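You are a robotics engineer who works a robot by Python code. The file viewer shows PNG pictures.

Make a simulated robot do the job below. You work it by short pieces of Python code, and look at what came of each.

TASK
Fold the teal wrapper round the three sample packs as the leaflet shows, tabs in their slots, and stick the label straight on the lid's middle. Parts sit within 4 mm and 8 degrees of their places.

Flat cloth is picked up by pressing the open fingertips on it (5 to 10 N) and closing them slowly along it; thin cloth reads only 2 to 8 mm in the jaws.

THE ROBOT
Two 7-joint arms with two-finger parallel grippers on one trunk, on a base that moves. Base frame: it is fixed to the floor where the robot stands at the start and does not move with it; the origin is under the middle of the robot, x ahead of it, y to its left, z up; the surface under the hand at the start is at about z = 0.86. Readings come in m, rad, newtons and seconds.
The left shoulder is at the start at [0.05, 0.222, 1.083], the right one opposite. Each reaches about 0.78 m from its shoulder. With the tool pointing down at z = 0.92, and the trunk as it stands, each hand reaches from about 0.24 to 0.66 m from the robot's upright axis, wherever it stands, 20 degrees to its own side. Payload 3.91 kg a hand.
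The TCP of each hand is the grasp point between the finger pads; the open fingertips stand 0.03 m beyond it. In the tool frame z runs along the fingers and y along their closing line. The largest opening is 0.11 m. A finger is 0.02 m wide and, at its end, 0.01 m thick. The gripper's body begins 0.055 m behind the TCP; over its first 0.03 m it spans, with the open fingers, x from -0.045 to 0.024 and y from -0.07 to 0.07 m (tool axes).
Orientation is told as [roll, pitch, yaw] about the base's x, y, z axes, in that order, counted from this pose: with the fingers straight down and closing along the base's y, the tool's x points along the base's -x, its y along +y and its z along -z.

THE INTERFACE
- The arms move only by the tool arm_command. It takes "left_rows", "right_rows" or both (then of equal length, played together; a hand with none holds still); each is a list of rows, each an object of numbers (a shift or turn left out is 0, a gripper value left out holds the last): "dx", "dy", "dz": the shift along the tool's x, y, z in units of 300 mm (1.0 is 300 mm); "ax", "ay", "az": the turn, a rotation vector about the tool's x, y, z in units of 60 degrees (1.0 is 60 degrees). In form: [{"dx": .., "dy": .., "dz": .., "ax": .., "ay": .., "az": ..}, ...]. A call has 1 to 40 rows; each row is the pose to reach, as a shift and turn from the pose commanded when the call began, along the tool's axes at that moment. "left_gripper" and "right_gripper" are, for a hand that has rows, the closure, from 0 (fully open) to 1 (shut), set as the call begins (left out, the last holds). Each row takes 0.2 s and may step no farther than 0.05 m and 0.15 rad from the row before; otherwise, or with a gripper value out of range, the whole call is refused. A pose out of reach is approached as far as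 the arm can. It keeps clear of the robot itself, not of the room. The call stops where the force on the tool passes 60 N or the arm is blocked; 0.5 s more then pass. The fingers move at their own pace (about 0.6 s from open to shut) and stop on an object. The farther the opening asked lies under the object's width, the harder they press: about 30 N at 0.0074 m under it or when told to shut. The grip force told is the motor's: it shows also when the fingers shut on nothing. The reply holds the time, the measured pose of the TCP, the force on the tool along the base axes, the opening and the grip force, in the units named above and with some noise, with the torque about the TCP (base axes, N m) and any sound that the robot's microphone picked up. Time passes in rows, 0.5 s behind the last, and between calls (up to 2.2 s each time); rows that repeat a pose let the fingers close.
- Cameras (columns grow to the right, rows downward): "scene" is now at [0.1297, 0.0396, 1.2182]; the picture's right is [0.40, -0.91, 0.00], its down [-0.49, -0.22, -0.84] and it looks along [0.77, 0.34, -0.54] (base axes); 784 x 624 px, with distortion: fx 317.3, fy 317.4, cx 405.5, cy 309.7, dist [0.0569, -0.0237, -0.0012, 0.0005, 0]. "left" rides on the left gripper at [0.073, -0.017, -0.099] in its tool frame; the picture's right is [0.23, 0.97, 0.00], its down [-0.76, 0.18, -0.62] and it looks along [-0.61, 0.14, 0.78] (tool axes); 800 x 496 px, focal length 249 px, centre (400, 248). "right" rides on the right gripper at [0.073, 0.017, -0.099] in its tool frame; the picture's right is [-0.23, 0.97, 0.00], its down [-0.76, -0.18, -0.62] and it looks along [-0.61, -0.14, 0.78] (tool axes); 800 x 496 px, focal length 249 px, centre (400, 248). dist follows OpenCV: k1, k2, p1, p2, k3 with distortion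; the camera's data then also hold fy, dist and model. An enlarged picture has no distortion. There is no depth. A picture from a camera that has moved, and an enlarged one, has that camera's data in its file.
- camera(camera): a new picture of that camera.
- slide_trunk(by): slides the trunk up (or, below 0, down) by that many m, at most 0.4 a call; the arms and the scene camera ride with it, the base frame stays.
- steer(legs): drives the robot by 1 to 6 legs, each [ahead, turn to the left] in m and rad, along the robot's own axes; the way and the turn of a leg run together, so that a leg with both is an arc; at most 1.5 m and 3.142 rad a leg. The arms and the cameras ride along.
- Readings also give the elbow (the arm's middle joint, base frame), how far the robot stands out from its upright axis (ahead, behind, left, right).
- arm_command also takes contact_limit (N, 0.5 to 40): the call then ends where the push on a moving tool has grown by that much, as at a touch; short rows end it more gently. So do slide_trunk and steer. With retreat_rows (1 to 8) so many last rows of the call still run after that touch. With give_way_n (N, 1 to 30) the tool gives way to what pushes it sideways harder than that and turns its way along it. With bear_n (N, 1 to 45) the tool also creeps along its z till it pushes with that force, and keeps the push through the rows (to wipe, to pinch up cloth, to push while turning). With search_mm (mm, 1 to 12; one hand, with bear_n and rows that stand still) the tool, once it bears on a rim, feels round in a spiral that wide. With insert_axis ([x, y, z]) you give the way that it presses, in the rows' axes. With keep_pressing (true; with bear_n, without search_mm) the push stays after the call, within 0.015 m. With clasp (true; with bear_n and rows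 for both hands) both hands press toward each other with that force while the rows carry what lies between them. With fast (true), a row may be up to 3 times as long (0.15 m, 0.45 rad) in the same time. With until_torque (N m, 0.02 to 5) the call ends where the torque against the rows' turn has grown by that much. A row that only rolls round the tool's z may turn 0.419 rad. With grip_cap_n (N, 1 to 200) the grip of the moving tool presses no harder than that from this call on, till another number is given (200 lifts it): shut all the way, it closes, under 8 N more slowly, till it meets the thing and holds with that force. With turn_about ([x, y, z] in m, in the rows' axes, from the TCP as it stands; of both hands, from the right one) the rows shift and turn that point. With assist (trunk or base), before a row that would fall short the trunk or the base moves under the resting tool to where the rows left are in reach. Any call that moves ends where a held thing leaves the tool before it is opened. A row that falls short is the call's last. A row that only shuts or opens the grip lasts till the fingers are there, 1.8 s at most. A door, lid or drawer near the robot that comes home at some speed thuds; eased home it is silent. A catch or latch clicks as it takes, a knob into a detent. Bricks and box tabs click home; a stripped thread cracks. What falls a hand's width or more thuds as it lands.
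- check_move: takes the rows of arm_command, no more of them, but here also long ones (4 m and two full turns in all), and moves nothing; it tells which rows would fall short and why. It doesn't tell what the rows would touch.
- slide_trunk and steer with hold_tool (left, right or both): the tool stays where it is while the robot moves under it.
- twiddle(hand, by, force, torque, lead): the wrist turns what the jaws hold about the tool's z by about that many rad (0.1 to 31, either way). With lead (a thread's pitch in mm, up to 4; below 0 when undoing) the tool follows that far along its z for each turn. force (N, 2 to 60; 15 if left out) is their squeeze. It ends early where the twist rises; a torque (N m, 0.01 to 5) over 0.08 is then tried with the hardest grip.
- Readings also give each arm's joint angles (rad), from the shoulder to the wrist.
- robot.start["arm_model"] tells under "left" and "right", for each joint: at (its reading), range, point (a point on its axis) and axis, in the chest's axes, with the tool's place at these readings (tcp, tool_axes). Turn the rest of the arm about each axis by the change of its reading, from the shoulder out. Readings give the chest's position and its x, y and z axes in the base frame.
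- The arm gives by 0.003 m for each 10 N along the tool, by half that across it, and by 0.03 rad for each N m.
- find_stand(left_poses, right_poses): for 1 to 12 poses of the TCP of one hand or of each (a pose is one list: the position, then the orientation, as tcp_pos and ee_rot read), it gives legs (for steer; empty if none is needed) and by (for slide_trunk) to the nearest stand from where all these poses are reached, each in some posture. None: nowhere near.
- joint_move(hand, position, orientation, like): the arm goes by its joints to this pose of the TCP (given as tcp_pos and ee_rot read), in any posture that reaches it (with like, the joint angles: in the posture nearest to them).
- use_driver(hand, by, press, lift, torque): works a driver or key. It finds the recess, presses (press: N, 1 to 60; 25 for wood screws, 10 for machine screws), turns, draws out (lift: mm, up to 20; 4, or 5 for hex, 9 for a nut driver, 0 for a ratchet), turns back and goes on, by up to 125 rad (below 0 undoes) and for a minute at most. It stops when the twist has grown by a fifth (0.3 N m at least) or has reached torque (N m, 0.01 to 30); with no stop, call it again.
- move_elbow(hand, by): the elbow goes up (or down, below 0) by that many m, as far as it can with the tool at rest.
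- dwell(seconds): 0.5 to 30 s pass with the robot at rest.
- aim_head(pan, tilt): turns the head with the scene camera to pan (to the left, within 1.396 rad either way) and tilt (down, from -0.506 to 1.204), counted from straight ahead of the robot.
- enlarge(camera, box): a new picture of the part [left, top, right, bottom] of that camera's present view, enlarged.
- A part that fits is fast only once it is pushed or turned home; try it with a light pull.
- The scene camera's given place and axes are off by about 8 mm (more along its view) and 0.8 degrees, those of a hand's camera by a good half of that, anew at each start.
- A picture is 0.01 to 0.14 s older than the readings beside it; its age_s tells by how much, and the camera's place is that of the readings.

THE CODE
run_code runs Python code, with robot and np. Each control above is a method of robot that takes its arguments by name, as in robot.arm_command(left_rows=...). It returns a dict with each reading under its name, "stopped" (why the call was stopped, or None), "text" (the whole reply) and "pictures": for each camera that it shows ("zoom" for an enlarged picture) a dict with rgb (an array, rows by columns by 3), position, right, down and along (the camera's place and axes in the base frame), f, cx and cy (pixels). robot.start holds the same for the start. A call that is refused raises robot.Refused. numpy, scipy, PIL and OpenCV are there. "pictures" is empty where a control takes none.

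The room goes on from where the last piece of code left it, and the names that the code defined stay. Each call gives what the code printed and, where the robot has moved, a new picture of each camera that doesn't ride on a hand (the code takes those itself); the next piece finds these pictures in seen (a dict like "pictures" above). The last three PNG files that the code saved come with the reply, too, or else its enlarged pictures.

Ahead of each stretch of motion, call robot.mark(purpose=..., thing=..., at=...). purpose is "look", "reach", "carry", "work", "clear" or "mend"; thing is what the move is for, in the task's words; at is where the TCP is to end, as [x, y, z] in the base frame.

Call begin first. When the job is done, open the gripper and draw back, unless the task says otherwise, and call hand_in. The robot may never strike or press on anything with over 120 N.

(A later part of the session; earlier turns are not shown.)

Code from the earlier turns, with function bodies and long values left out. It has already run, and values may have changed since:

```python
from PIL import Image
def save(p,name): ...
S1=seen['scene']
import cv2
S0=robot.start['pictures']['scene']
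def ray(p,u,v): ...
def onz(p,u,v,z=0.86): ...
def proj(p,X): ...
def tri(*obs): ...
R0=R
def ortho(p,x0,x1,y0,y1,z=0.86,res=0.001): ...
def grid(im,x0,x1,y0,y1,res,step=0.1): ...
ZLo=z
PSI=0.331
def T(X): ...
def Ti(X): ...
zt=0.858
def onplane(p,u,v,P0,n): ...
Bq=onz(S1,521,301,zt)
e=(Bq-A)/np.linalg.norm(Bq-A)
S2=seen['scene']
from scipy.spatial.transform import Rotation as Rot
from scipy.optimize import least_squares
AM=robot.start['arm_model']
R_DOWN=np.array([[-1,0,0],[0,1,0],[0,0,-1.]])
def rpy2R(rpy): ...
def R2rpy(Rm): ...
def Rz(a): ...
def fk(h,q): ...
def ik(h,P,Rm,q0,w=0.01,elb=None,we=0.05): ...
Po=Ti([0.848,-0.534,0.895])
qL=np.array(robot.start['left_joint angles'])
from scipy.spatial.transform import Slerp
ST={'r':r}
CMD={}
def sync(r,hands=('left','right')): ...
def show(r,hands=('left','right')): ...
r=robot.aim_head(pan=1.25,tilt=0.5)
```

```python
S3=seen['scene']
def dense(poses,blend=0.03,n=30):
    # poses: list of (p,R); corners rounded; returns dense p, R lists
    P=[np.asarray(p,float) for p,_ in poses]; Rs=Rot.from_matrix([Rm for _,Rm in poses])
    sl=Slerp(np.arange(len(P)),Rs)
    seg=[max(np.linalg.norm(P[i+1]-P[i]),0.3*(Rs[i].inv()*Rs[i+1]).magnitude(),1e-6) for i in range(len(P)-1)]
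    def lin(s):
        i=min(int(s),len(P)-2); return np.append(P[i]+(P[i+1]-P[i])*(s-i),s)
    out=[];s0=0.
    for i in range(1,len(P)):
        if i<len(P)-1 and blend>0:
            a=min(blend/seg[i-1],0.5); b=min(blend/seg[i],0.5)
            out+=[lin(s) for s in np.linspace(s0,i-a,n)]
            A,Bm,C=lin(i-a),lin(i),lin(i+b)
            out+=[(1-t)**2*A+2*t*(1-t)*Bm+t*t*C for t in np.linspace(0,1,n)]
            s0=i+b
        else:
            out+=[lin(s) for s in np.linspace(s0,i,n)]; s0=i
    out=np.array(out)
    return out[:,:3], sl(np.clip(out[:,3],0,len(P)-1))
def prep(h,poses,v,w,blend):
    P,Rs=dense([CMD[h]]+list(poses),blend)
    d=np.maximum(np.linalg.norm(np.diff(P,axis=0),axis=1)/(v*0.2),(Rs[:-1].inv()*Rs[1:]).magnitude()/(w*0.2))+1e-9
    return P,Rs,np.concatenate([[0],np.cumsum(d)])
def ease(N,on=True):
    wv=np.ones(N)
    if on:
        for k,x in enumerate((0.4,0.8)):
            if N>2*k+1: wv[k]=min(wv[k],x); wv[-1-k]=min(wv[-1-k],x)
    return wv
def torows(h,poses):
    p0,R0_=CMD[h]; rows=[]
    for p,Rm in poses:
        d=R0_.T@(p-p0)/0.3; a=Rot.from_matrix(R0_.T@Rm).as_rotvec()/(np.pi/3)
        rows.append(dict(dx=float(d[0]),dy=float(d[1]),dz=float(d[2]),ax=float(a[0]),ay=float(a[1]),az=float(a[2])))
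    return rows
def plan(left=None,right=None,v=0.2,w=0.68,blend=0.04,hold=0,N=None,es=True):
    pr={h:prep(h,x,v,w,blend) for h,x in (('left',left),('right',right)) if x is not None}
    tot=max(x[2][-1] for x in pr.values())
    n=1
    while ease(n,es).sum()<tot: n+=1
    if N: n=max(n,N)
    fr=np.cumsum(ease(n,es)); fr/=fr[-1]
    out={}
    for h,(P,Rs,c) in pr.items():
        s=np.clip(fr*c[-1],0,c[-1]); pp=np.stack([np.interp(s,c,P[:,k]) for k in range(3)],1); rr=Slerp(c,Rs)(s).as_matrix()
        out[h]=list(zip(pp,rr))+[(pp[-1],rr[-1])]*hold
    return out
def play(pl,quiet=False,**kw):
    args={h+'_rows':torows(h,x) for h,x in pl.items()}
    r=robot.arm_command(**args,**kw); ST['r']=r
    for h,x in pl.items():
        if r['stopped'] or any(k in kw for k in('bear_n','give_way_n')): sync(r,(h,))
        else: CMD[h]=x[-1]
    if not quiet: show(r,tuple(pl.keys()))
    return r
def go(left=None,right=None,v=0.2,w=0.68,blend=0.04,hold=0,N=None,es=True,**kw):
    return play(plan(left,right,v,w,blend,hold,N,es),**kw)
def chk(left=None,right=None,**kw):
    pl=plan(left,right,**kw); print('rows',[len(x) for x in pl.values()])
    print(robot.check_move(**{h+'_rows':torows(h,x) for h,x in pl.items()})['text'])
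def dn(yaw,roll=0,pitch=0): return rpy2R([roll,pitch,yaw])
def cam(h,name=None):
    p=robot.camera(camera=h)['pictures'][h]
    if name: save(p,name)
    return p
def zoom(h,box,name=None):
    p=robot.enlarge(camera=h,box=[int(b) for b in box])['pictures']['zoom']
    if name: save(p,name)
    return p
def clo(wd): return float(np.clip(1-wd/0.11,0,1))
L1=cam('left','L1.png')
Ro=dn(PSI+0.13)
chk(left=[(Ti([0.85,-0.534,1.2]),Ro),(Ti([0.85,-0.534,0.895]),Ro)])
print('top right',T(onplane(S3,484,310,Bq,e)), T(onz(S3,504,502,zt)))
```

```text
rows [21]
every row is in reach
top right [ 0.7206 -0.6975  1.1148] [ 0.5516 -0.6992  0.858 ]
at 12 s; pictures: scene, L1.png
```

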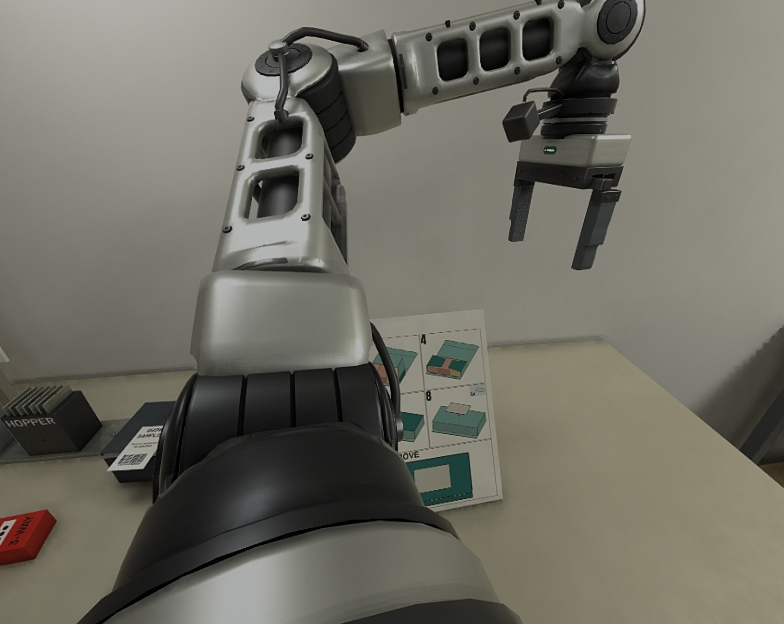

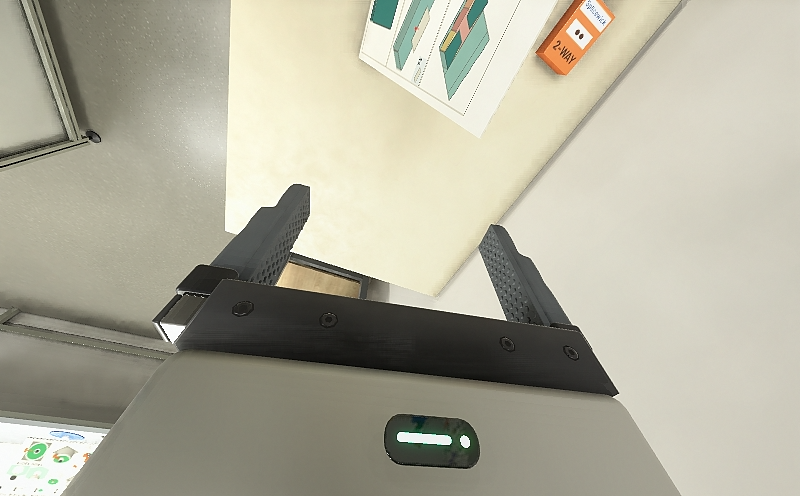

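```python
Z=zoom('left',[500,0,640,87],'Z1.png')
print('leaflet top right',[T(x) if i==0 else x for i,x in enumerate(tri((S3,484,310),(L1,479,138),(S1,490,182)))])
print('leaflet bottom right',T(tri((S3,504,502),(L1,359,58),(S1,521,301))[0]))
print('table edge',T(onz(L1,228,10,zt)),T(onz(L1,225,231,zt)),'back',T(onz(L1,437,297,zt)),T(onz(L1,680,2,zt)))
```

```text
leaflet top right [array([ 0.7069, -0.6936,  1.1232]), [0.002, 0.0011, 0.0013]]
leaflet bottom right [ 0.5582 -0.7018  0.8571]
table edge [ 0.3659 -0.728   0.858 ] [ 0.3641 -1.1617  0.858 ] back [ 0.9634 -1.166   0.858 ] [ 0.9659 -0.4517  0.858 ]
at 12 s; pictures: Z1.png
```

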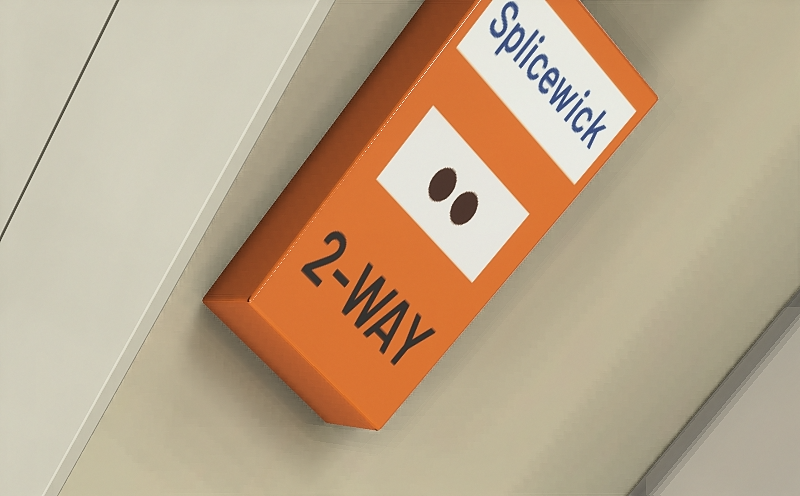

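```python
c=[onz(Z,u,v,zt+0.03) for u,v in [(250,300),(378,430),(658,98)]]
for x in c: print(T(x))
print('tri',T(tri((Z,250,300),(ZLo,161,306))[0]),T(tri((Z,658,98),(ZLo,372,361))[0]))
Pc=(c[0]+c[2])/2; d=c[2]-c[1]; yaw=np.arctan2(d[1],d[0])-np.pi/2
print(T(Pc),yaw-PSI,np.linalg.norm(d),np.linalg.norm(c[1]-c[0]))
Ro=dn(yaw)
robot.mark(purpose='reach',thing='orange sample pack',at=[float(Pc[0]),float(Pc[1]),0.893])
r=go(left=[([Pc[0],Pc[1],1.22],Ro),([Pc[0],Pc[1],1.12],Ro)],blend=0.06)
print(T(r['left_elbow']))
L2=cam('left','L2.png')
```

```text
[ 0.8149 -0.582   0.888 ]
[ 0.868  -0.5893  0.888 ]
[ 0.8779 -0.511   0.888 ]
tri [ 0.8195 -0.5803  0.8827] [ 0.8837 -0.5082  0.8827]
[ 0.8464 -0.5465  0.888 ] -0.12682795244804718 0.07888163228607402 0.053587949256601014
t 15.5 stopped None base [0.2989, -0.3751, -1.05] chest [0.3009, -0.375, 1.2303]
  left [0.9783, -0.2408, 1.1196] [-0.003, 0.0, 0.201] F [-1.0, -0.3, 0.8] Tq [0.01, 0.0, 0.01] w 0.1097 0.1 elb [0.7193, -0.1107, 1.3273] q [0.716, 2.033, -0.92, 1.408, 1.937, -1.485, 0.73]
[ 0.6443 -0.3385  1.3273]
at 15 s; pictures: scene, L2.png
```

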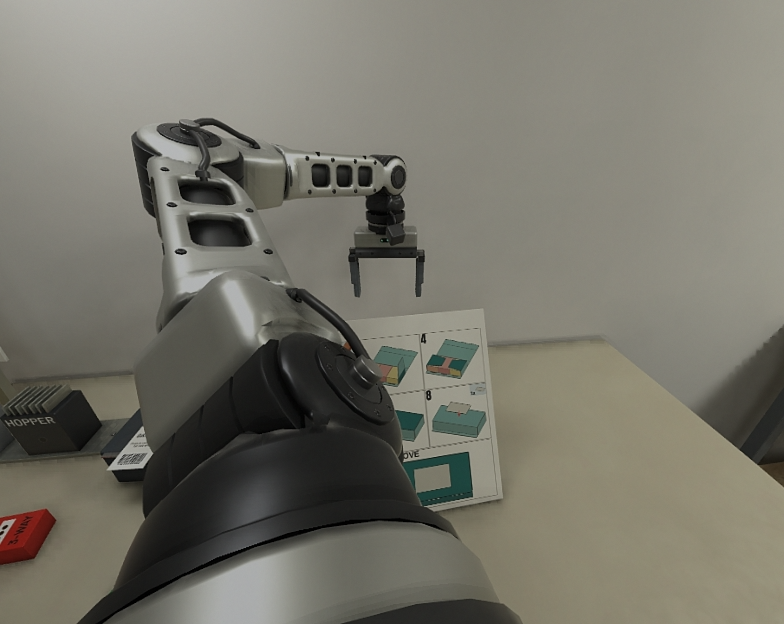

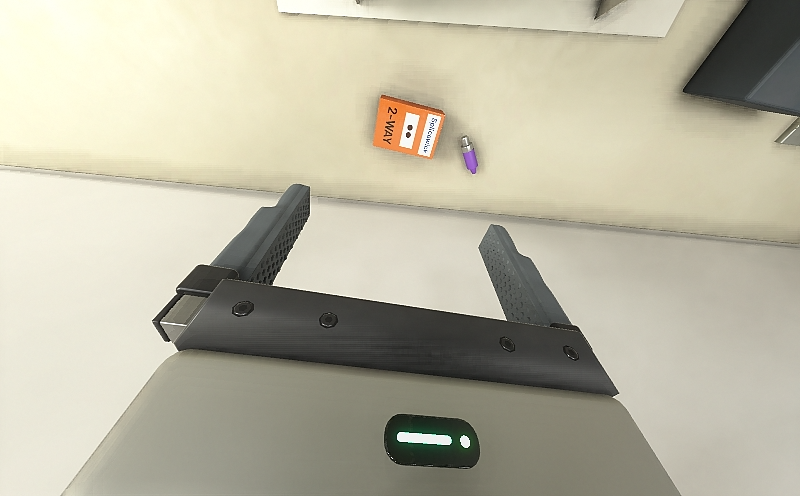

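```python
print('plug',T(onz(L2,463,140,zt+0.007)),T(onz(L2,474,174,zt+0.007)))
c=[onz(L2,u,v,zt+0.03) for u,v in [(379,99),(373,145),(432,158),(442,115)]]
print([T(x) for x in c],T(np.mean(c,0)))
Pc=np.mean(c,0)
r=go(left=[([Pc[0],Pc[1],0.975],Ro)],left_gripper=clo(0.1))
print(T(r['left_elbow']))
L3=cam('left','L3.png')
```

```text
plug [ 0.8584 -0.4597  0.865 ] [ 0.9032 -0.4315  0.865 ]
[array([ 0.8187, -0.5732,  0.888 ]), array([ 0.8704, -0.5784,  0.888 ]), array([ 0.879 , -0.5005,  0.888 ]), array([ 0.8277, -0.4978,  0.888 ])] [ 0.8489 -0.5375  0.888 ]
t 17.1 stopped None base [0.2989, -0.375, -1.05] chest [0.301, -0.3749, 1.2303]
  left [0.9768, -0.233, 0.9725] [-0.004, 0.0, 0.201] F [1.0, 0.0, 0.3] Tq [0.01, 0.02, 0.01] w 0.0999 0.0 elb [0.7404, -0.1192, 1.29] q [0.733, 1.904, -1.309, 1.422, 1.939, -1.086, 0.71]
[ 0.6615 -0.3534  1.29  ]
at 17 s; pictures: scene, L3.png
```

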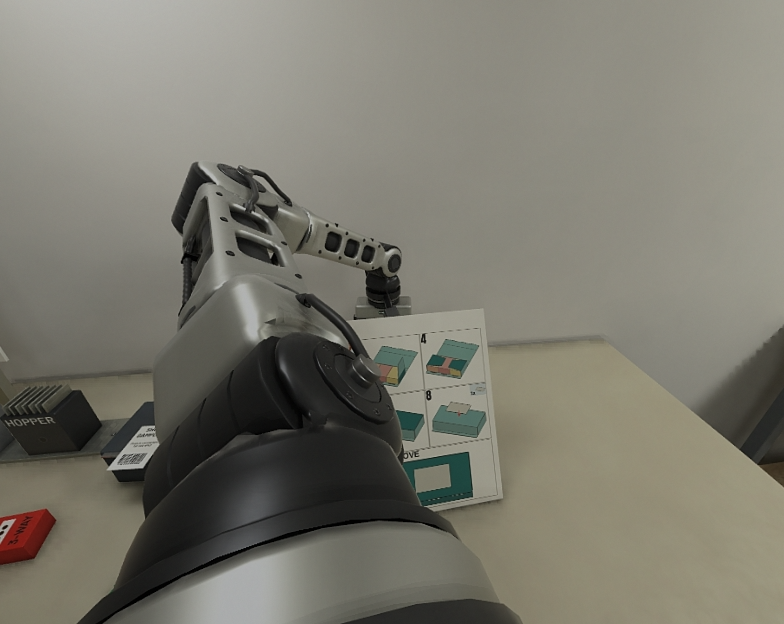

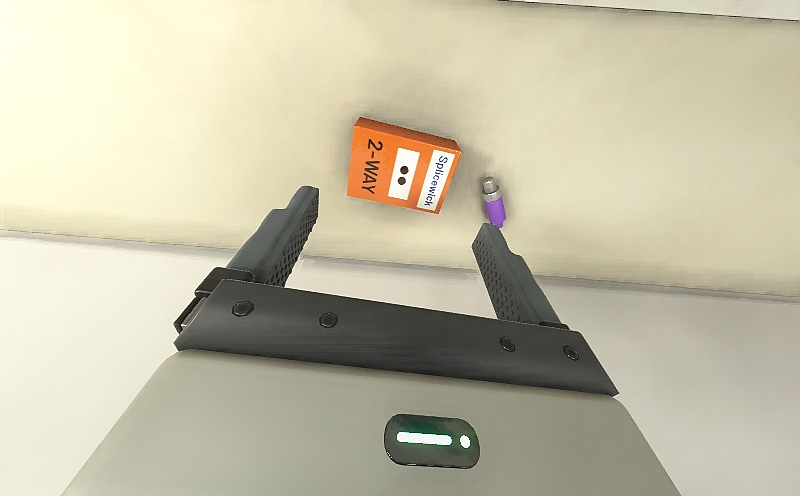

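```python
Z=zoom('left',[280,105,530,260],'Z1.png')
def intool(p,r,h):
    Rm=rpy2R(r[h+'_ee_rot']); t=np.array(r[h+'_tcp_pos'])
    return Rm,t
Rm,t=intool(Z,ST['r'],'left')
print(Rm.T@(Z['position']-t),Rm.T@Z['right'],Rm.T@Z['down'],Rm.T@Z['along'])
im=Z['rgb'].astype(np.uint8).copy()
for sy in (-1,1):
    for x in (-0.01,0.01):
        for zz in (0.03,0.0):
            for yy in (0.05,0.06):
                u,v=proj(Z,t+Rm@np.array([x,sy*yy,zz])); cv2.circle(im,(int(u),int(v)),2,(255,0,0) if yy==0.05 else (0,0,255),-1)
Image.fromarray(im).save('Z2.png')
```

```text
[ 0.0726 -0.0162 -0.0995] [0.2276 0.9737 0.0005] [-0.7629  0.1785 -0.6213] [-0.6051  0.141   0.7834]
at 17 s; pictures: Z1.png, Z2.png
```

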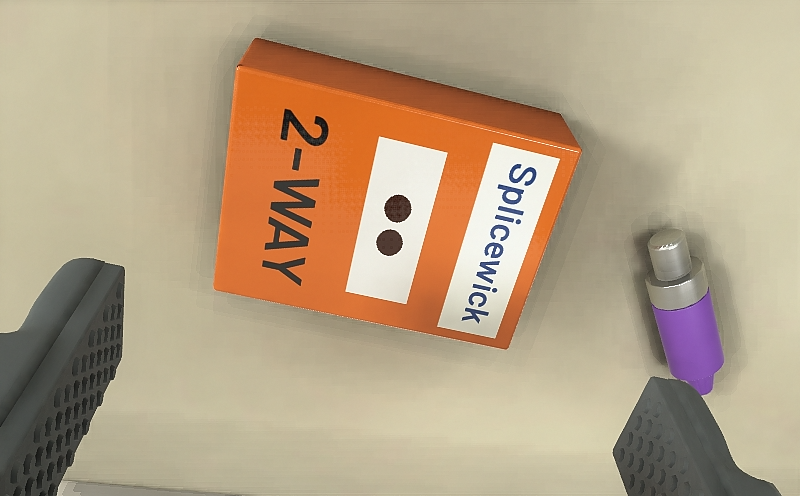

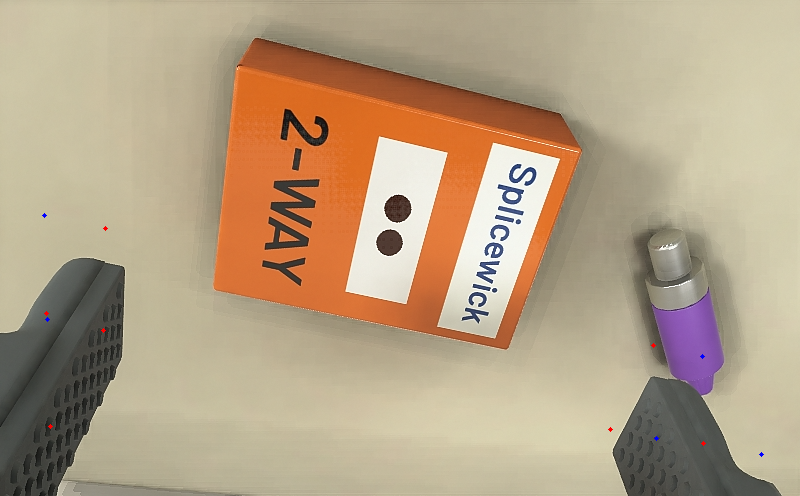

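```python
ZO3=Z
px=[(238,67),(215,290),(507,349),(581,151)]
for zz in (0.883,0.888,0.893):
    c=np.array([onz(Z,u,v,zz) for u,v in px]); d=(c[3]+c[2]-c[0]-c[1])/2; d2=(c[1]+c[2]-c[0]-c[3])/2
    print(zz,T(c.mean(0)),np.linalg.norm(d),np.linalg.norm(d2),np.arctan2(d[1],d[0])-np.pi/2,np.arctan2(d2[1],d2[0]))
for a,b in [((238,67),(161,306)),((581,151),(303,310)),((507,349),(372,361)),((215,290),(237,359)),((256,38),(216,264)),((560,113),(350,265))]:
    X,e_=tri((Z,*a),(ZLo,*b)); print(T(X),e_)
# fingertip pad corners, put on the planes y=+-0.05 of the tool
for (u,v),sy in [((124,266),-1),((122,360),-1),((652,376),1),((613,452),1)]:
    X=onplane(Z,u,v,t+Rm@np.array([0,0,0.03]),Rm[:,2]); print(Rm.T@(X-t))
```

```text
0.883 [ 0.8501 -0.5364  0.883 ] 0.07948214398985645 0.054403119755348256 0.2069442859587045 0.20701541116020128
0.888 [ 0.8481 -0.5366  0.888 ] 0.07738055372042603 0.05296464488080188 0.20694428595870407 0.20701541116020117
0.893 [ 0.8461 -0.5368  0.893 ] 0.07527896345099569 0.05152617000625533 0.2069442859587034 0.20701541116020095
[ 0.8176 -0.5719  0.8866] [0.0003, 0.0003]
[ 0.8281 -0.4941  0.8867] [0.0011, 0.0011]
[ 0.881  -0.5008  0.8865] [0.0009, 0.0009]
[ 0.8703 -0.5783  0.8875] [0.0004, 0.0004]
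[ 0.8175 -0.5717  0.858 ] [0.0005, 0.0005]
[ 0.827  -0.4944  0.8575] [0.0003, 0.0003]
[ 0.0037 -0.0467  0.03  ]
[-0.0158 -0.0465  0.03  ]
[0.0038 0.0526 0.03  ]
[-0.0152  0.0528  0.03  ]
at 17 s; pictures: none, as the robot has not moved
```

```python
Ro=dn(0.207)
Pg=Ti([0.8485,-0.5366,0.8955])-Ro@np.array([-0.006,0.003,0])
robot.mark(purpose='reach',thing='orange sample pack',at=[float(x) for x in Pg])
r=go(left=[([Pg[0],Pg[1],0.94],Ro),(Pg,Ro)],v=0.12)
print(T(r['left_elbow']))
r=go(left=[(Pg,Ro)],N=4,left_gripper=1.0,grip_cap_n=14)
L4=cam('left','L4.png'); ZO4=zoom('left',[280,130,530,285],'Z1.png'); rO4=r
```

```text
t 18.6 stopped None base [0.2989, -0.375, -1.05] chest [0.3005, -0.375, 1.2302]
  left [0.9722, -0.2371, 0.8954] [-0.006, -0.001, 0.21] F [0.0, -0.4, 0.2] Tq [0.01, -0.04, 0.01] w 0.0999 0.0 elb [0.7621, -0.1409, 1.2598] q [0.686, 1.765, -1.45, 1.349, 1.962, -0.888, 0.714]
[ 0.6749 -0.3809  1.2598]
t 24.1 stopped None base [0.2989, -0.375, -1.05] chest [0.301, -0.3749, 1.2303]
  left [0.9725, -0.237, 0.8959] [-0.004, -0.001, 0.21] F [-0.8, 0.0, 0.0] Tq [0.01, 0.03, -0.01] w 0.0001 0.1 elb [0.7641, -0.1431, 1.2587] q [0.686, 1.766, -1.449, 1.353, 1.96, -0.89, 0.716]
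at 24 s; pictures: scene, L4.png, Z1.png
```

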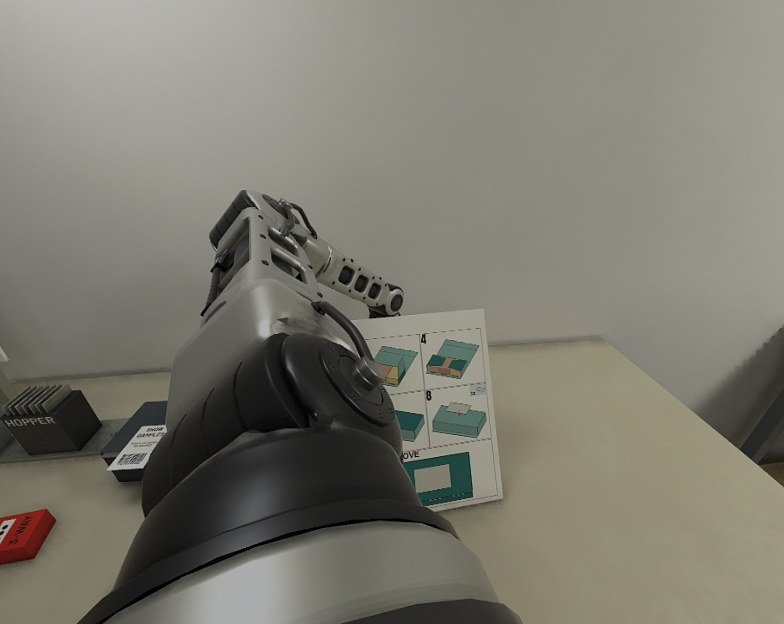

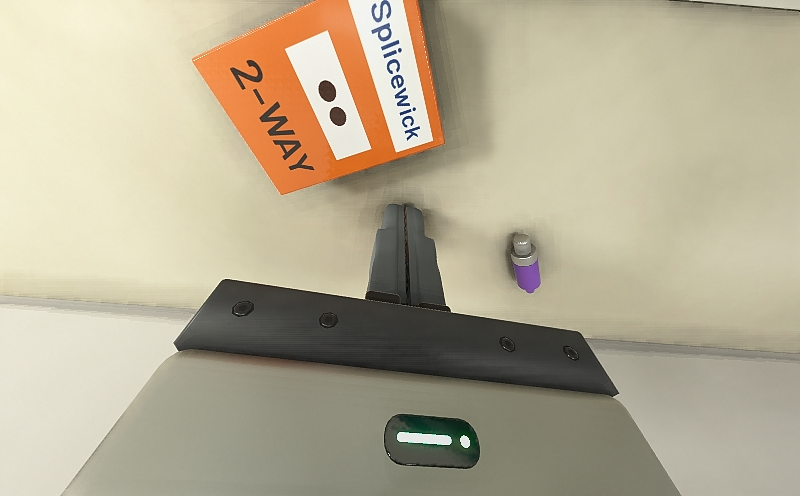

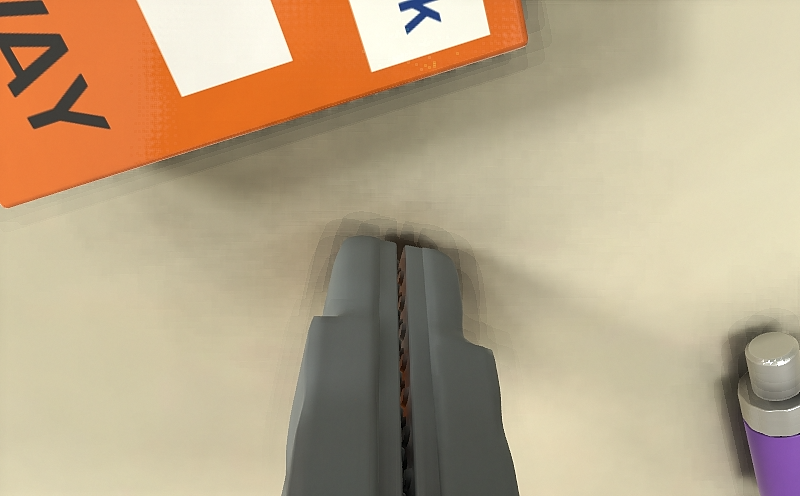

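```python
print(r['text'])
for zz in (0.887,):
    c=np.array([onz(L4,u,v,zz) for u,v in [(192,59),(281,194),(444,143)]])
    print([T(x) for x in c],np.linalg.norm(c[1]-c[0]),np.linalg.norm(c[2]-c[1]))
print('plug',T(onz(L4,521,240,zt+0.007)),T(onz(L4,531,293,zt+0.007)),T(onz(L3,488,182,zt+0.007)),T(onz(L3,499,226,zt+0.007)))
L5=cam('left','L5.png')
Z=zoom('left',[170,0,490,200],'Z1.png')
```

```text
clock: 24.1
left_tcp_pos: [0.9725, -0.237, 0.8959]
left_ee_rot: [-0.004, -0.001, 0.21]
left_wrist_force: [-0.8, 0.0, 0.0]
left_mean force: [0.13, -0.03, 0.05]
left_wrist_torque: [0.01, 0.03, -0.01]
left_gripper_width: 0.0001
left_gripper_force: 0.1
left_joint angles: [0.686, 1.766, -1.449, 1.353, 1.96, -0.89, 0.716]
left_elbow: [0.7641, -0.1431, 1.2587]
right_tcp_pos: [0.5331, -0.7036, 1.2876]
right_ee_rot: [-0.001, -0.002, -1.049]
right_wrist_force: [0.2, 0.3, 0.1]
right_mean force: [-0.07, -0.07, -0.04]
right_wrist_torque: [0.0, -0.01, -0.02]
right_gripper_width: 0.11
right_gripper_force: 0.1
right_joint angles: [1.965, 0.012, -1.225, 1.211, 1.848, -2.018, 1.333]
right_elbow: [0.2808, -0.7561, 1.352]
left joints allow a turn about the tool's z of: [3.665, -2.269]
trunk travel left (down, up): [-0.472, 0.01]
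robot x, y, heading: [0.2989, -0.375, -1.05]
stands out: [0.447, 0.293, 0.7, 0.293]
chest position: [0.301, -0.3749, 1.2303]
chest axes: [[0.4984, -0.8669, 0.0], [0.8669, 0.4984, 0.0], [0.0, 0.0, 1.0]]
head pan, tilt: [1.25, 0.499]
[array([ 0.7775, -0.6176,  0.887 ]), array([ 0.826 , -0.5967,  0.887 ]), array([ 0.7954, -0.5256,  0.887 ])] 0.0528727631119222 0.07747643716800823
plug [ 0.8544 -0.4593  0.865 ] [ 0.9024 -0.4311  0.865 ] [ 0.856  -0.4594  0.865 ] [ 0.8995 -0.434   0.865 ]
at 24 s; pictures: L5.png, Z1.png
```

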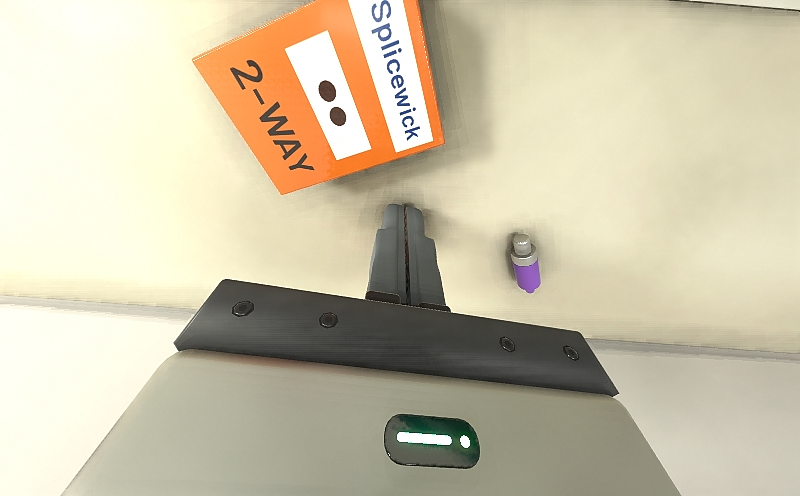

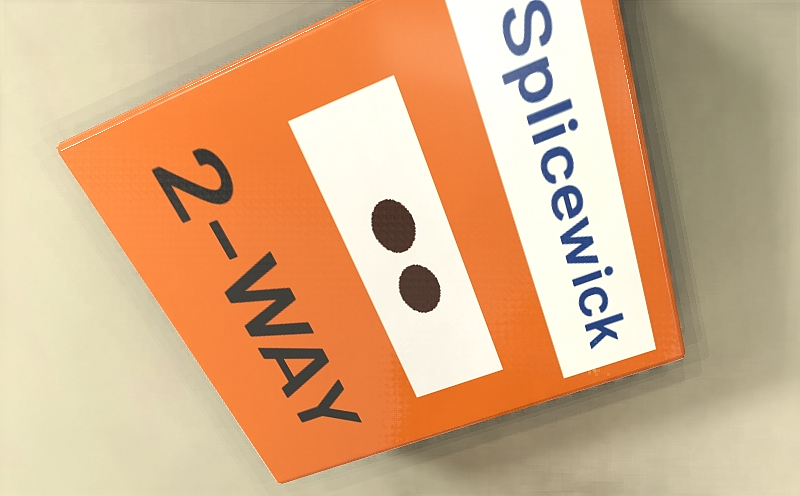

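```python
c=np.array([onz(Z,u,v,0.887) for u,v in [(58,150),(280,484),(685,357)]])
Pc=(c[0]+c[2])/2; d=c[2]-c[1]; d2=c[1]-c[0]
yaw=(np.arctan2(d[1],d[0])-np.pi/2+np.arctan2(d2[1],d2[0]))/2
print(T(Pc),yaw,np.linalg.norm(d),np.linalg.norm(d2))
print('gussets',T(onz(L2,357,2,zt)),T(onz(L2,597,18,zt)),'plate',T(onz(L2,280,12,zt)),T(onz(L2,667,37,zt)))
def Ry(a): return Rot.from_euler('y',a).as_matrix()
def Rx(a): return Rot.from_euler('x',a).as_matrix()
LEAN=-0.28
Rl=Rz(yaw)@Ry(LEAN)@R_DOWN
if Rl[:,2]@Ti([1,0,0])>0: LEAN=-LEAN; Rl=Rz(yaw)@Ry(LEAN)@R_DOWN
print('lean',LEAN,'tool z',T(Rl[:,2]))
Pc_true=Pc-Ro@np.array([-0.006,0.003,0])
Pg=np.array([Pc_true[0],Pc_true[1],0.8765])-Rl[:,2]*0.019
print('Pg',T(Pg))
def armpts(h,P,Rm,r=None):
    r=r or ST['r']; C=np.array(r['chest position']); A=np.array(r['chest axes']).T
    q,ep,er,pts=ik(h,A.T@(P-C),A.T@Rm,np.array(r[h+'_joint angles']))
    return q,ep,er,np.array([A@p+C for p in pts])
q,ep,er,W=armpts('left',Pg,Rl); W=np.array([T(w) for w in W]); print(q,ep,er); print(W)
s=np.linspace(0,1,50)[:,None]; F=W[3]*(1-s)+W[5]*s
print('forearm axis to leaflet top',np.min(np.hypot(F[:,0]-0.705,F[:,2]-1.125)),'camera',T(Pg+Rl@np.array([0.073,-0.017,-0.099])))
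```

```text
[ 0.7868 -0.5714  0.887 ] 0.7403130487289178 0.07784165822617672 0.05314315435639533
gussets [ 0.7381 -0.6019  0.858 ] [ 0.725  -0.3478  0.858 ] plate [ 0.7538 -0.683   0.858 ] [ 0.7319 -0.2622  0.858 ]
lean 0.28 tool z [-0.2535 -0.11   -0.9611]
Pg [ 0.7853 -0.5716  0.8948]
[ 0.6968  1.7424 -1.453   1.3782  2.2396 -0.9792  1.1128] 9.693539857841086e-07 1.0391780622833517e-05
[[ 0.3272 -0.4715  1.2303]
 [ 0.3905 -0.4593  1.2303]
 [ 0.475  -0.433   1.242 ]
 [ 0.6782 -0.3851  1.2558]
 [ 0.7397 -0.4324  1.2022]
 [ 0.8334 -0.5507  1.0773]
 [ 0.8195 -0.5567  1.0245]]
forearm axis to leaflet top 0.06565512374165301 camera [ 0.7528 -0.6042  1.0101]
at 24 s; pictures: none, as the robot has not moved
```

```python
LEAN=0.34
Rl=Rz(yaw)@Ry(LEAN)@R_DOWN
Pg=np.array([Pc_true[0],Pc_true[1],0.8770])-Rl[:,2]*0.019
robot.mark(purpose='mend',thing='orange sample pack',at=[float(x) for x in Pg])
p0=CMD['left'][0]
r=go(left=[(p0+[0,0,0.045],Ro),(Pg+[0,0,0.045],Rl)],v=0.12,blend=0.02,left_gripper=clo(0.104))
print(T(r['left_elbow']))
L5=cam('left','L5.png'); Z=zoom('left',[270,100,540,268],'Z1.png')
```

```text
t 26.4 stopped None base [0.2989, -0.375, -1.05] chest [0.3009, -0.3749, 1.2303]
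  left [0.9288, -0.2846, 0.9406] [-0.004, 0.336, 0.74] F [1.0, 0.3, 0.3] Tq [0.0, -0.01, -0.02] w 0.1043 0.0 elb [0.755, -0.1327, 1.2703] q [0.723, 1.817, -1.382, 1.391, 2.278, -1.115, 1.101]
[ 0.6709 -0.3709  1.2703]
at 26 s; pictures: scene, L5.png, Z1.png
```

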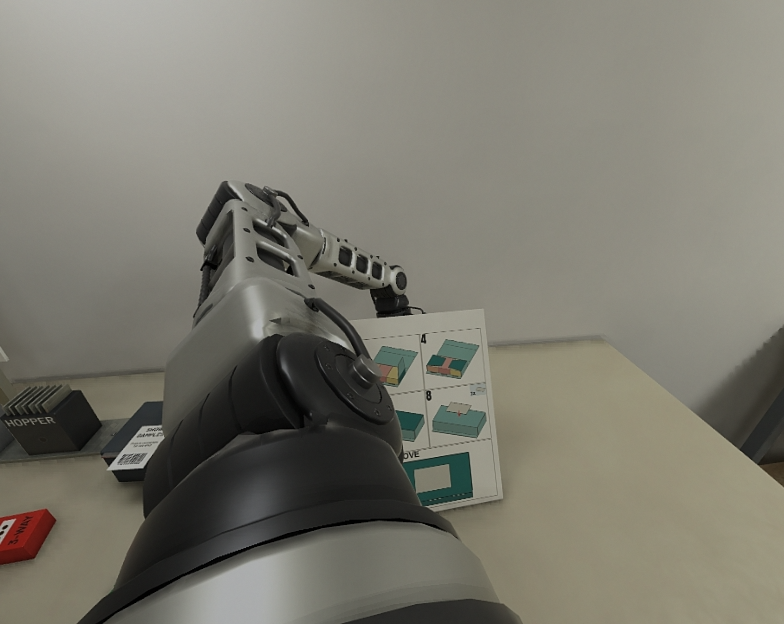

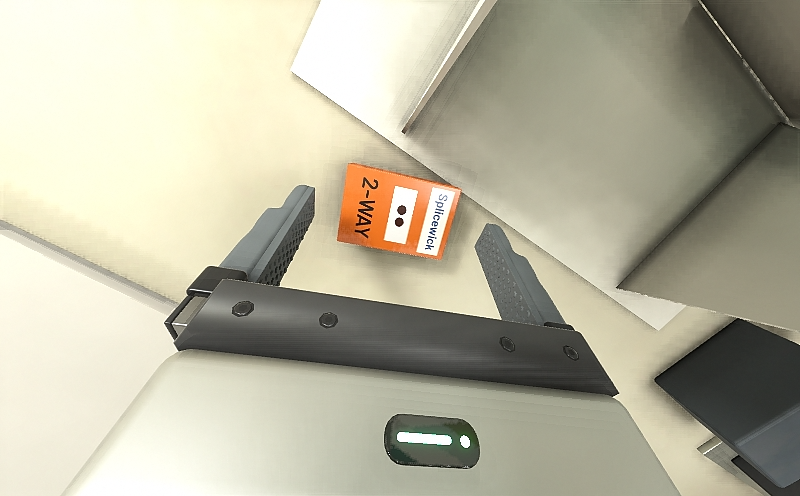

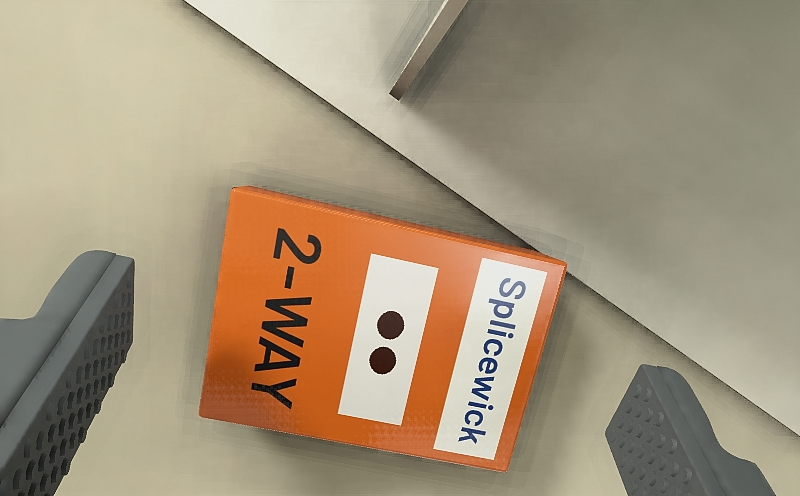

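```python
ZO5=Z; rO5=r
c=np.array([onz(Z,u,v,0.887) for u,v in [(232,189),(199,414),(506,471),(567,265)]]); print(T(c.mean(0)))
robot.mark(purpose='reach',thing='orange sample pack',at=[float(x) for x in Pg])
r=go(left=[(Pg,Rl)],v=0.08)
L6=cam('left')
m=cv2.inRange(cv2.cvtColor(L6['rgb'].astype(np.uint8),cv2.COLOR_RGB2HSV),(5,130,90),(22,255,255))
ys,xs=np.nonzero(m); Pm=onz(L6,xs.mean(),ys.mean(),0.887); print('pack seen at',T(Pm))
if np.linalg.norm((Pm-c.mean(0))[:2])<0.015:
    r=go(left=[(Pg,Rl)],N=1,left_gripper=1.0,grip_cap_n=14)
L6=cam('left','L6.png'); ZO6=zoom('left',[270,120,540,288],'Z1.png'); rO6=r
```

```text
[ 0.7833 -0.5704  0.887 ]
t 27.7 stopped None base [0.2989, -0.375, -1.05] chest [0.3011, -0.375, 1.2303]
  left [0.9287, -0.2852, 0.8947] [-0.002, 0.336, 0.738] F [0.1, 0.2, -0.1] Tq [-0.02, 0.0, 0.01] w 0.1043 0.0 elb [0.7694, -0.1443, 1.2508] q [0.695, 1.723, -1.457, 1.318, 2.321, -1.026, 1.037]
pack seen at [ 0.7854 -0.5814  0.887 ]
t 29.7 stopped None base [0.2989, -0.375, -1.05] chest [0.301, -0.375, 1.2303]
  left [0.9298, -0.2845, 0.8942] [0.001, 0.343, 0.74] F [-0.2, 1.0, 0.3] Tq [-0.03, 0.02, -0.03] w 0.0787 14.7 elb [0.7675, -0.1445, 1.2498] q [0.696, 1.717, -1.457, 1.304, 2.327, -1.038, 1.03]
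at 30 s; pictures: scene, L6.png, Z1.png
```

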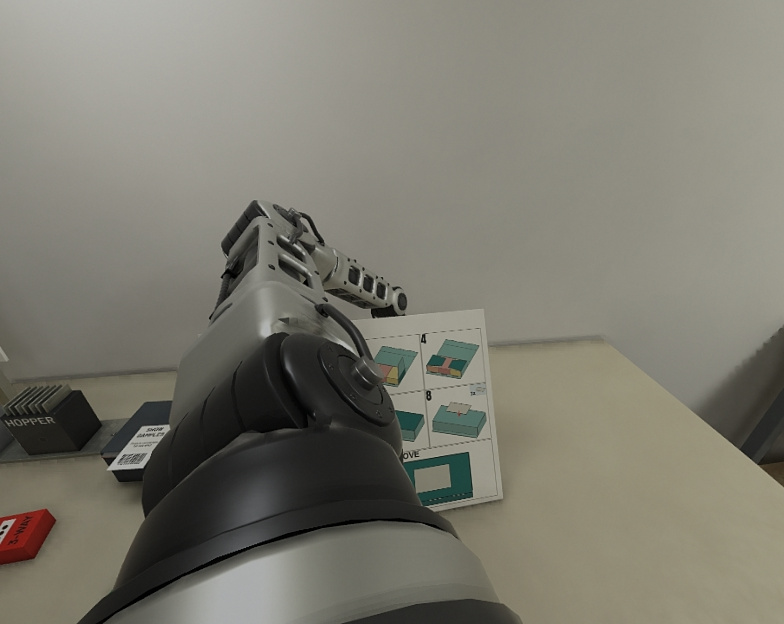

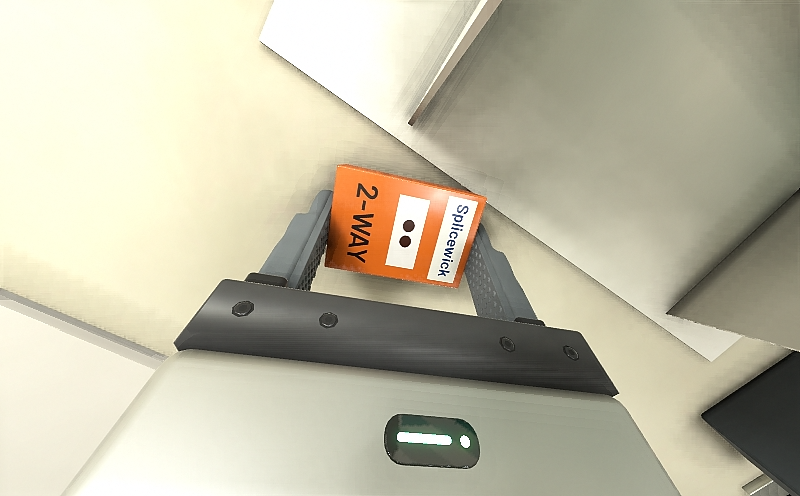

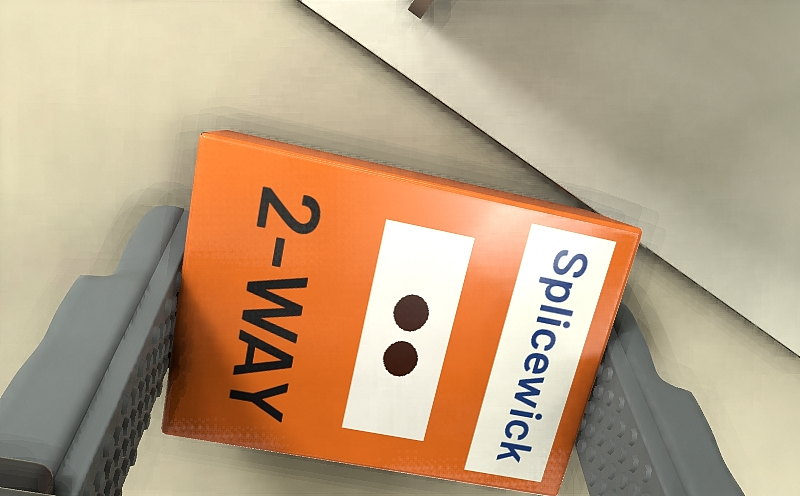

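```python
def rob(P,r=None):
    x,y,hd=(r or ST['r'])['robot x, y, heading']; v=Rz(hd)@np.array([P[0],P[1],0]); return np.array([x+v[0],y+v[1],P[2]])
hd=ST['r']['robot x, y, heading'][2]
for yw in (-np.pi/2,np.pi/2):
  for cz in (1.083,1.15):
    for q0 in (qL,np.array([0.5,1.5,-0.5,1.6,1.5,-1.3,0])):
        q,ep,er,pts=ik('left',np.array([0.42,0.055,0.896-cz]),Rz(yw)@Ry(LEAN)@R_DOWN,q0); print(yw,cz,q,round(ep,4),round(er,3),pts[3])
Rcar=Rz(hd-np.pi/2+0.3)@Ry(LEAN)@R_DOWN
Rmid=Rz(hd+0.3)@Ry(LEAN)@R_DOWN
pathL=[(Pg+[0,0,0.03],Rl),(Ti([0.815,-0.56,0.98]),Rl),(Ti([0.815,-0.56,1.21]),Rl),(Ti([0.66,-0.66,1.22]),Rmid),(rob([0.40,0.16,1.19]),Rcar)]
pathR=[(rob([0.40,-0.28,1.21]),dn(hd))]
chk(left=pathL,right=pathR)
print('caster',T(onz(L1,95,137,0)))
```

```text
-1.5707963267948966 1.083 [-1.1219  2.5356  1.134   2.0252  1.724  -1.2667 -0.2575] 0.0727 0.331 [0.2834 0.3768 0.103 ]
-1.5707963267948966 1.083 [ 1.4722  0.2251 -1.4779  1.6037  1.4044 -1.9771 -0.2177] 0.0 0.0 [ 0.3433  0.2693 -0.0272]
-1.5707963267948966 1.15 [-1.1219  2.5356  0.9565  2.0656  1.6359 -1.0631 -0.2328] 0.0895 0.373 [0.2838 0.3783 0.0998]
-1.5707963267948966 1.15 [ 1.2473  0.2125 -1.4188  1.5713  1.1643 -1.9771 -0.2705] 0.0 0.0 [ 0.3307  0.2657 -0.091 ]
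1.5707963267948966 1.083 [-1.1219  2.5356  1.0019  1.9275  1.9986 -0.8144  2.6467] 0.0157 0.056 [0.2837 0.3779 0.1006]
1.5707963267948966 1.083 [ 0.9114  0.3808 -0.7536  1.8505  1.2015 -1.8663  2.6868] 0.0 0.0 [ 0.2813  0.3202 -0.1609]
1.5707963267948966 1.15 [-1.1219  2.5356  0.8023  1.9874  1.9281 -0.5702  2.6329] 0.04 0.107 [0.2838 0.3799 0.0972]
1.5707963267948966 1.15 [ 0.7059  0.3339 -0.698   1.818   0.9999 -1.8241  2.5398] 0.0 0.0 [ 0.2468  0.3077 -0.2073]
rows [32, 32]
left hand would fall short: row 31, 32 (row 31: joint 1, 2, 6 at its end (1 is at the shoulder); short by 0.004 m and 0.017 rad; the last pose is in reach with the trunk moved by -0.2 m; with assist the robot looks for a place from which the rows are in reach)
caster [-0.6793 -1.6317  0.    ]
at 30 s; pictures: scene
```

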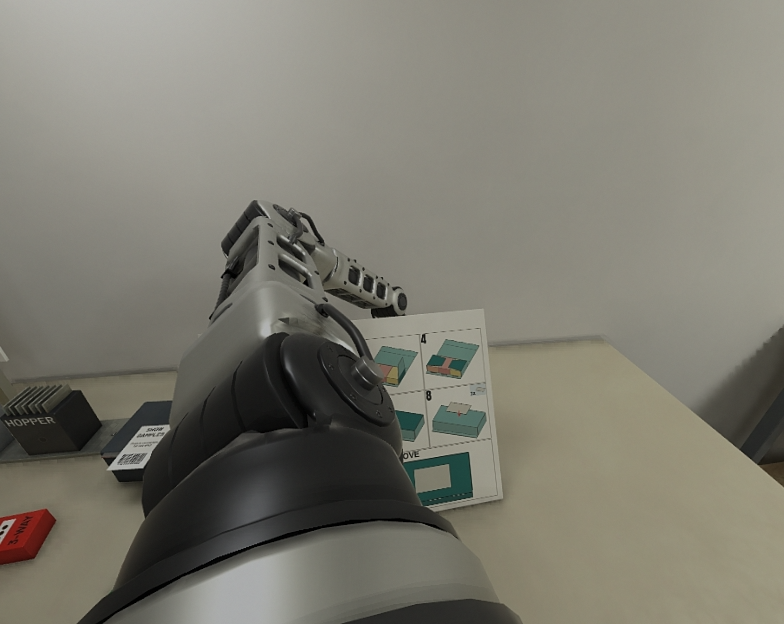

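```python
robot.mark(purpose='carry',thing='orange sample pack',at=[0.38,0.535,0.896])
pathL=[(Pg+[0,0,0.03],Rl),(Ti([0.81,-0.56,0.98]),Rl),(Ti([0.81,-0.56,1.23]),Rl)]
pathR=[(rob([0.42,-0.28,1.21]),dn(hd))]
chk(left=pathL,right=pathR)
r=go(left=pathL,right=pathR)
q_now=np.array(r['left_joint angles']); C=np.array(r['chest position']); A=np.array(r['chest axes']).T
Pcar=rob([0.42,0.14,1.19]); Rcar=Rz(hd-np.pi/2+0.25)@Ry(LEAN*0.5)@R_DOWN
for el in (0.0,0.06,0.12):
    q,ep,er,pts=ik('left',A.T@(Pcar-C),A.T@Rcar,np.array([1.7,0.5,-1.5,1.6,1.5,-1.8,-0.2]),elb=el,we=1.0); print(el,q,ep,er,pts[3])
    if el==0.06: q_like=q
for s in np.linspace(0,1,11):
    p,Rm,pts=fk('left',q_now+(q_like-q_now)*s); print(round(s,1),T(A@p+C),T(A@Rm[:,2]),T(A@pts[3]+C))
```

```text
rows [11, 11]
every row is in reach
t 32.5 stopped None base [0.2989, -0.375, -1.05] chest [0.3007, -0.3746, 1.2309]
  left [0.9486, -0.2668, 1.2298] [0.0, 0.34, 0.738] F [0.0, -0.3, -0.4] Tq [-0.01, -0.03, 0.0] w 0.0785 13.7 elb [0.7297, -0.1315, 1.3519] q [0.515, 2.039, -0.546, 1.126, 2.257, -1.888, 1.218]
  right [0.264, -0.8791, 1.2093] [-0.001, -0.002, -1.049] F [0.5, 0.5, -0.8] Tq [-0.01, -0.02, 0.01] w 0.11 0.0 elb [0.0077, -0.7862, 1.3094] q [2.007, 0.993, -1.585, 1.728, 1.871, -1.878, 0.78]
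0.0 [ 1.8345  0.5406 -1.4325  1.6817  1.8082 -1.9771 -0.141 ] 0.0006757915519530338 0.004221894393772234 [0.3055 0.3585 0.0718]
0.06 [ 1.8399  0.5387 -1.4384  1.679   1.8117 -1.9771 -0.1421] 0.00012440698133386627 0.0007736477376437924 [0.3054 0.3579 0.0731]
0.12 [ 2.0481  0.5374 -1.7117  1.6784  1.9534 -1.8028 -0.2015] 1.3352809954785937e-06 1.0384122725264029e-05 [0.2874 0.3576 0.1196]
0.0 [ 0.8111 -0.5608  1.2292] [-0.3068 -0.1333 -0.9424] [ 0.6468 -0.3618  1.3481]
0.1 [ 0.7941 -0.5844  1.1763] [-0.4235 -0.1156 -0.8985] [ 0.6645 -0.3687  1.3058]
0.2 [ 0.7661 -0.6204  1.135 ] [-0.5137 -0.0728 -0.8549] [ 0.6777 -0.3879  1.2675]
0.3 [ 0.7287 -0.6636  1.1077] [-0.5692 -0.0081 -0.8222] [ 0.6857 -0.4178  1.2361]
0.4 [ 0.6837 -0.7087  1.0949] [-0.5836  0.0696 -0.809 ] [ 0.6881 -0.4559  1.2141]
0.5 [ 0.6333 -0.7509  1.0952] [-0.5533  0.147  -0.8199] [ 0.6845 -0.4993  1.203 ]
0.6 [ 0.5797 -0.7865  1.1061] [-0.4781  0.2087 -0.8531] [ 0.6746 -0.5448  1.2036]
0.7 [ 0.5253 -0.8131  1.1242] [-0.3613  0.2401 -0.901 ] [ 0.6583 -0.5889  1.2156]
0.8 [ 0.4722 -0.8301  1.1462] [-0.2098  0.2301 -0.9503] [ 0.6356 -0.6285  1.2378]
0.9 [ 0.4224 -0.8378  1.1689] [-0.0342  0.1732 -0.9843] [ 0.6066 -0.6609  1.2682]
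1.0 [ 0.3775 -0.8378  1.1899] [ 0.1524  0.0716 -0.9857] [ 0.572  -0.6839  1.304 ]
at 33 s; pictures: scene
```

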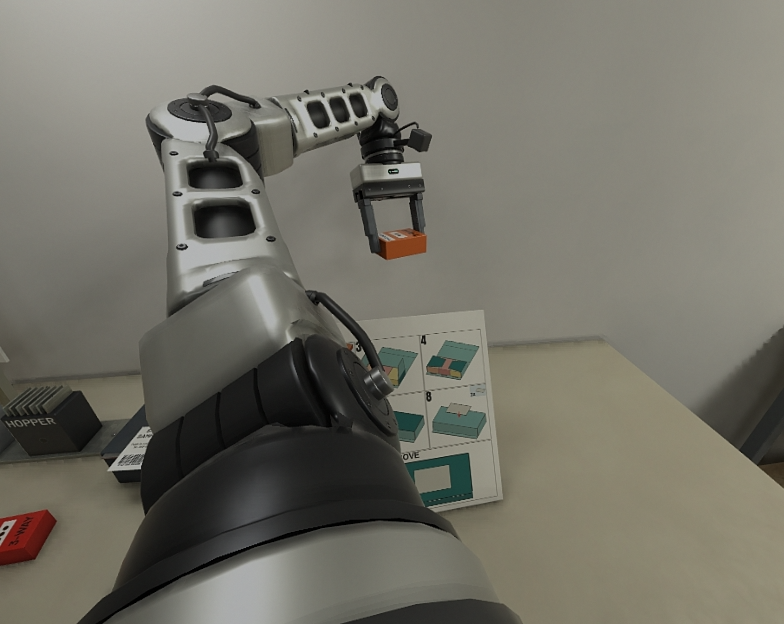

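```python
print('chart',T(tri((S0,354,221),(R0,693,313))[0]))
Pi=rob([0.30,0.30,1.225]); Ri=Rz(hd-0.2)@Ry(LEAN*0.7)@R_DOWN
chk(left=[(Pi,Ri)])
r=go(left=[(Pi,Ri)])
q_now=np.array(r['left_joint angles'])
Pcar=rob([0.42,0.14,1.17]); Rcar=Rz(hd-np.pi/2+0.1)@Ry(LEAN*0.7)@R_DOWN
q_like,ep,er,pts=ik('left',A.T@(Pcar-C),A.T@Rcar,np.array([2.0,0.5,-1.7,1.6,1.9,-1.8,-0.2]),elb=0.12,we=1.0); print(q_like,ep,er)
for s in np.linspace(0,1,11):
    p,Rm,pts=fk('left',q_now+(q_like-q_now)*s); print(round(s,1),T(A@p+C),T(A@Rm[:,2]),T(A@pts[3]+C))
```

```text
chart [0.8966 0.1846 0.9759]
rows [17]
every row is in reach
t 36.4 stopped None base [0.2989, -0.375, -1.05] chest [0.2991, -0.3739, 1.2312]
  left [0.7083, -0.4859, 1.2241] [-0.001, 0.235, -1.251] F [-0.4, 1.0, -0.2] Tq [-0.03, 0.0, 0.01] w 0.0785 13.8 elb [0.7362, -0.2421, 1.4227] q [-0.168, 2.265, 0.464, 1.998, 2.384, -1.695, 0.421]
[ 2.0464  0.5072 -1.7707  1.7101  1.9099 -1.7826 -0.3215] 6.548650062608359e-07 3.72551062992116e-06
0.0 [ 0.5125 -0.6903  1.225 ] [-0.0011  0.2326 -0.9726] [ 0.6189 -0.4663  1.4224]
0.1 [ 0.5557 -0.6777  1.2213] [-0.143   0.1304 -0.9811] [ 0.6439 -0.4214  1.3833]
0.2 [ 0.5807 -0.672   1.2024] [-0.2855  0.0448 -0.9573] [ 0.6639 -0.3979  1.3328]
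0.3 [ 0.5855 -0.6797  1.176 ] [-0.4145 -0.0051 -0.91  ] [ 0.6783 -0.3988  1.2801]
0.4 [ 0.5706 -0.7012  1.1514] [-0.5133 -0.0077 -0.8582] [ 0.6864 -0.423   1.2345]
0.5 [ 0.5393 -0.7312  1.1354] [-0.5638  0.0346 -0.8252] [ 0.6873 -0.4658  1.2043]
0.6 [ 0.4973 -0.762   1.1299] [-0.5496  0.1028 -0.8291] [ 0.6801 -0.5196  1.195 ]
0.7 [ 0.4524 -0.788   1.1328] [-0.4593  0.1659 -0.8727] [ 0.6641 -0.5752  1.2083]
0.8 [ 0.413  -0.8075  1.1404] [-0.2905  0.1909 -0.9376] [ 0.6387 -0.6237  1.2425]
0.9 [ 0.3865 -0.8229  1.1517] [-0.054   0.1572 -0.9861] [ 0.6042 -0.6575  1.2925]
1.0 [ 0.3775 -0.8378  1.17  ] [ 0.2259  0.0673 -0.9718] [ 0.5613 -0.6719  1.3508]
at 36 s; pictures: scene
```

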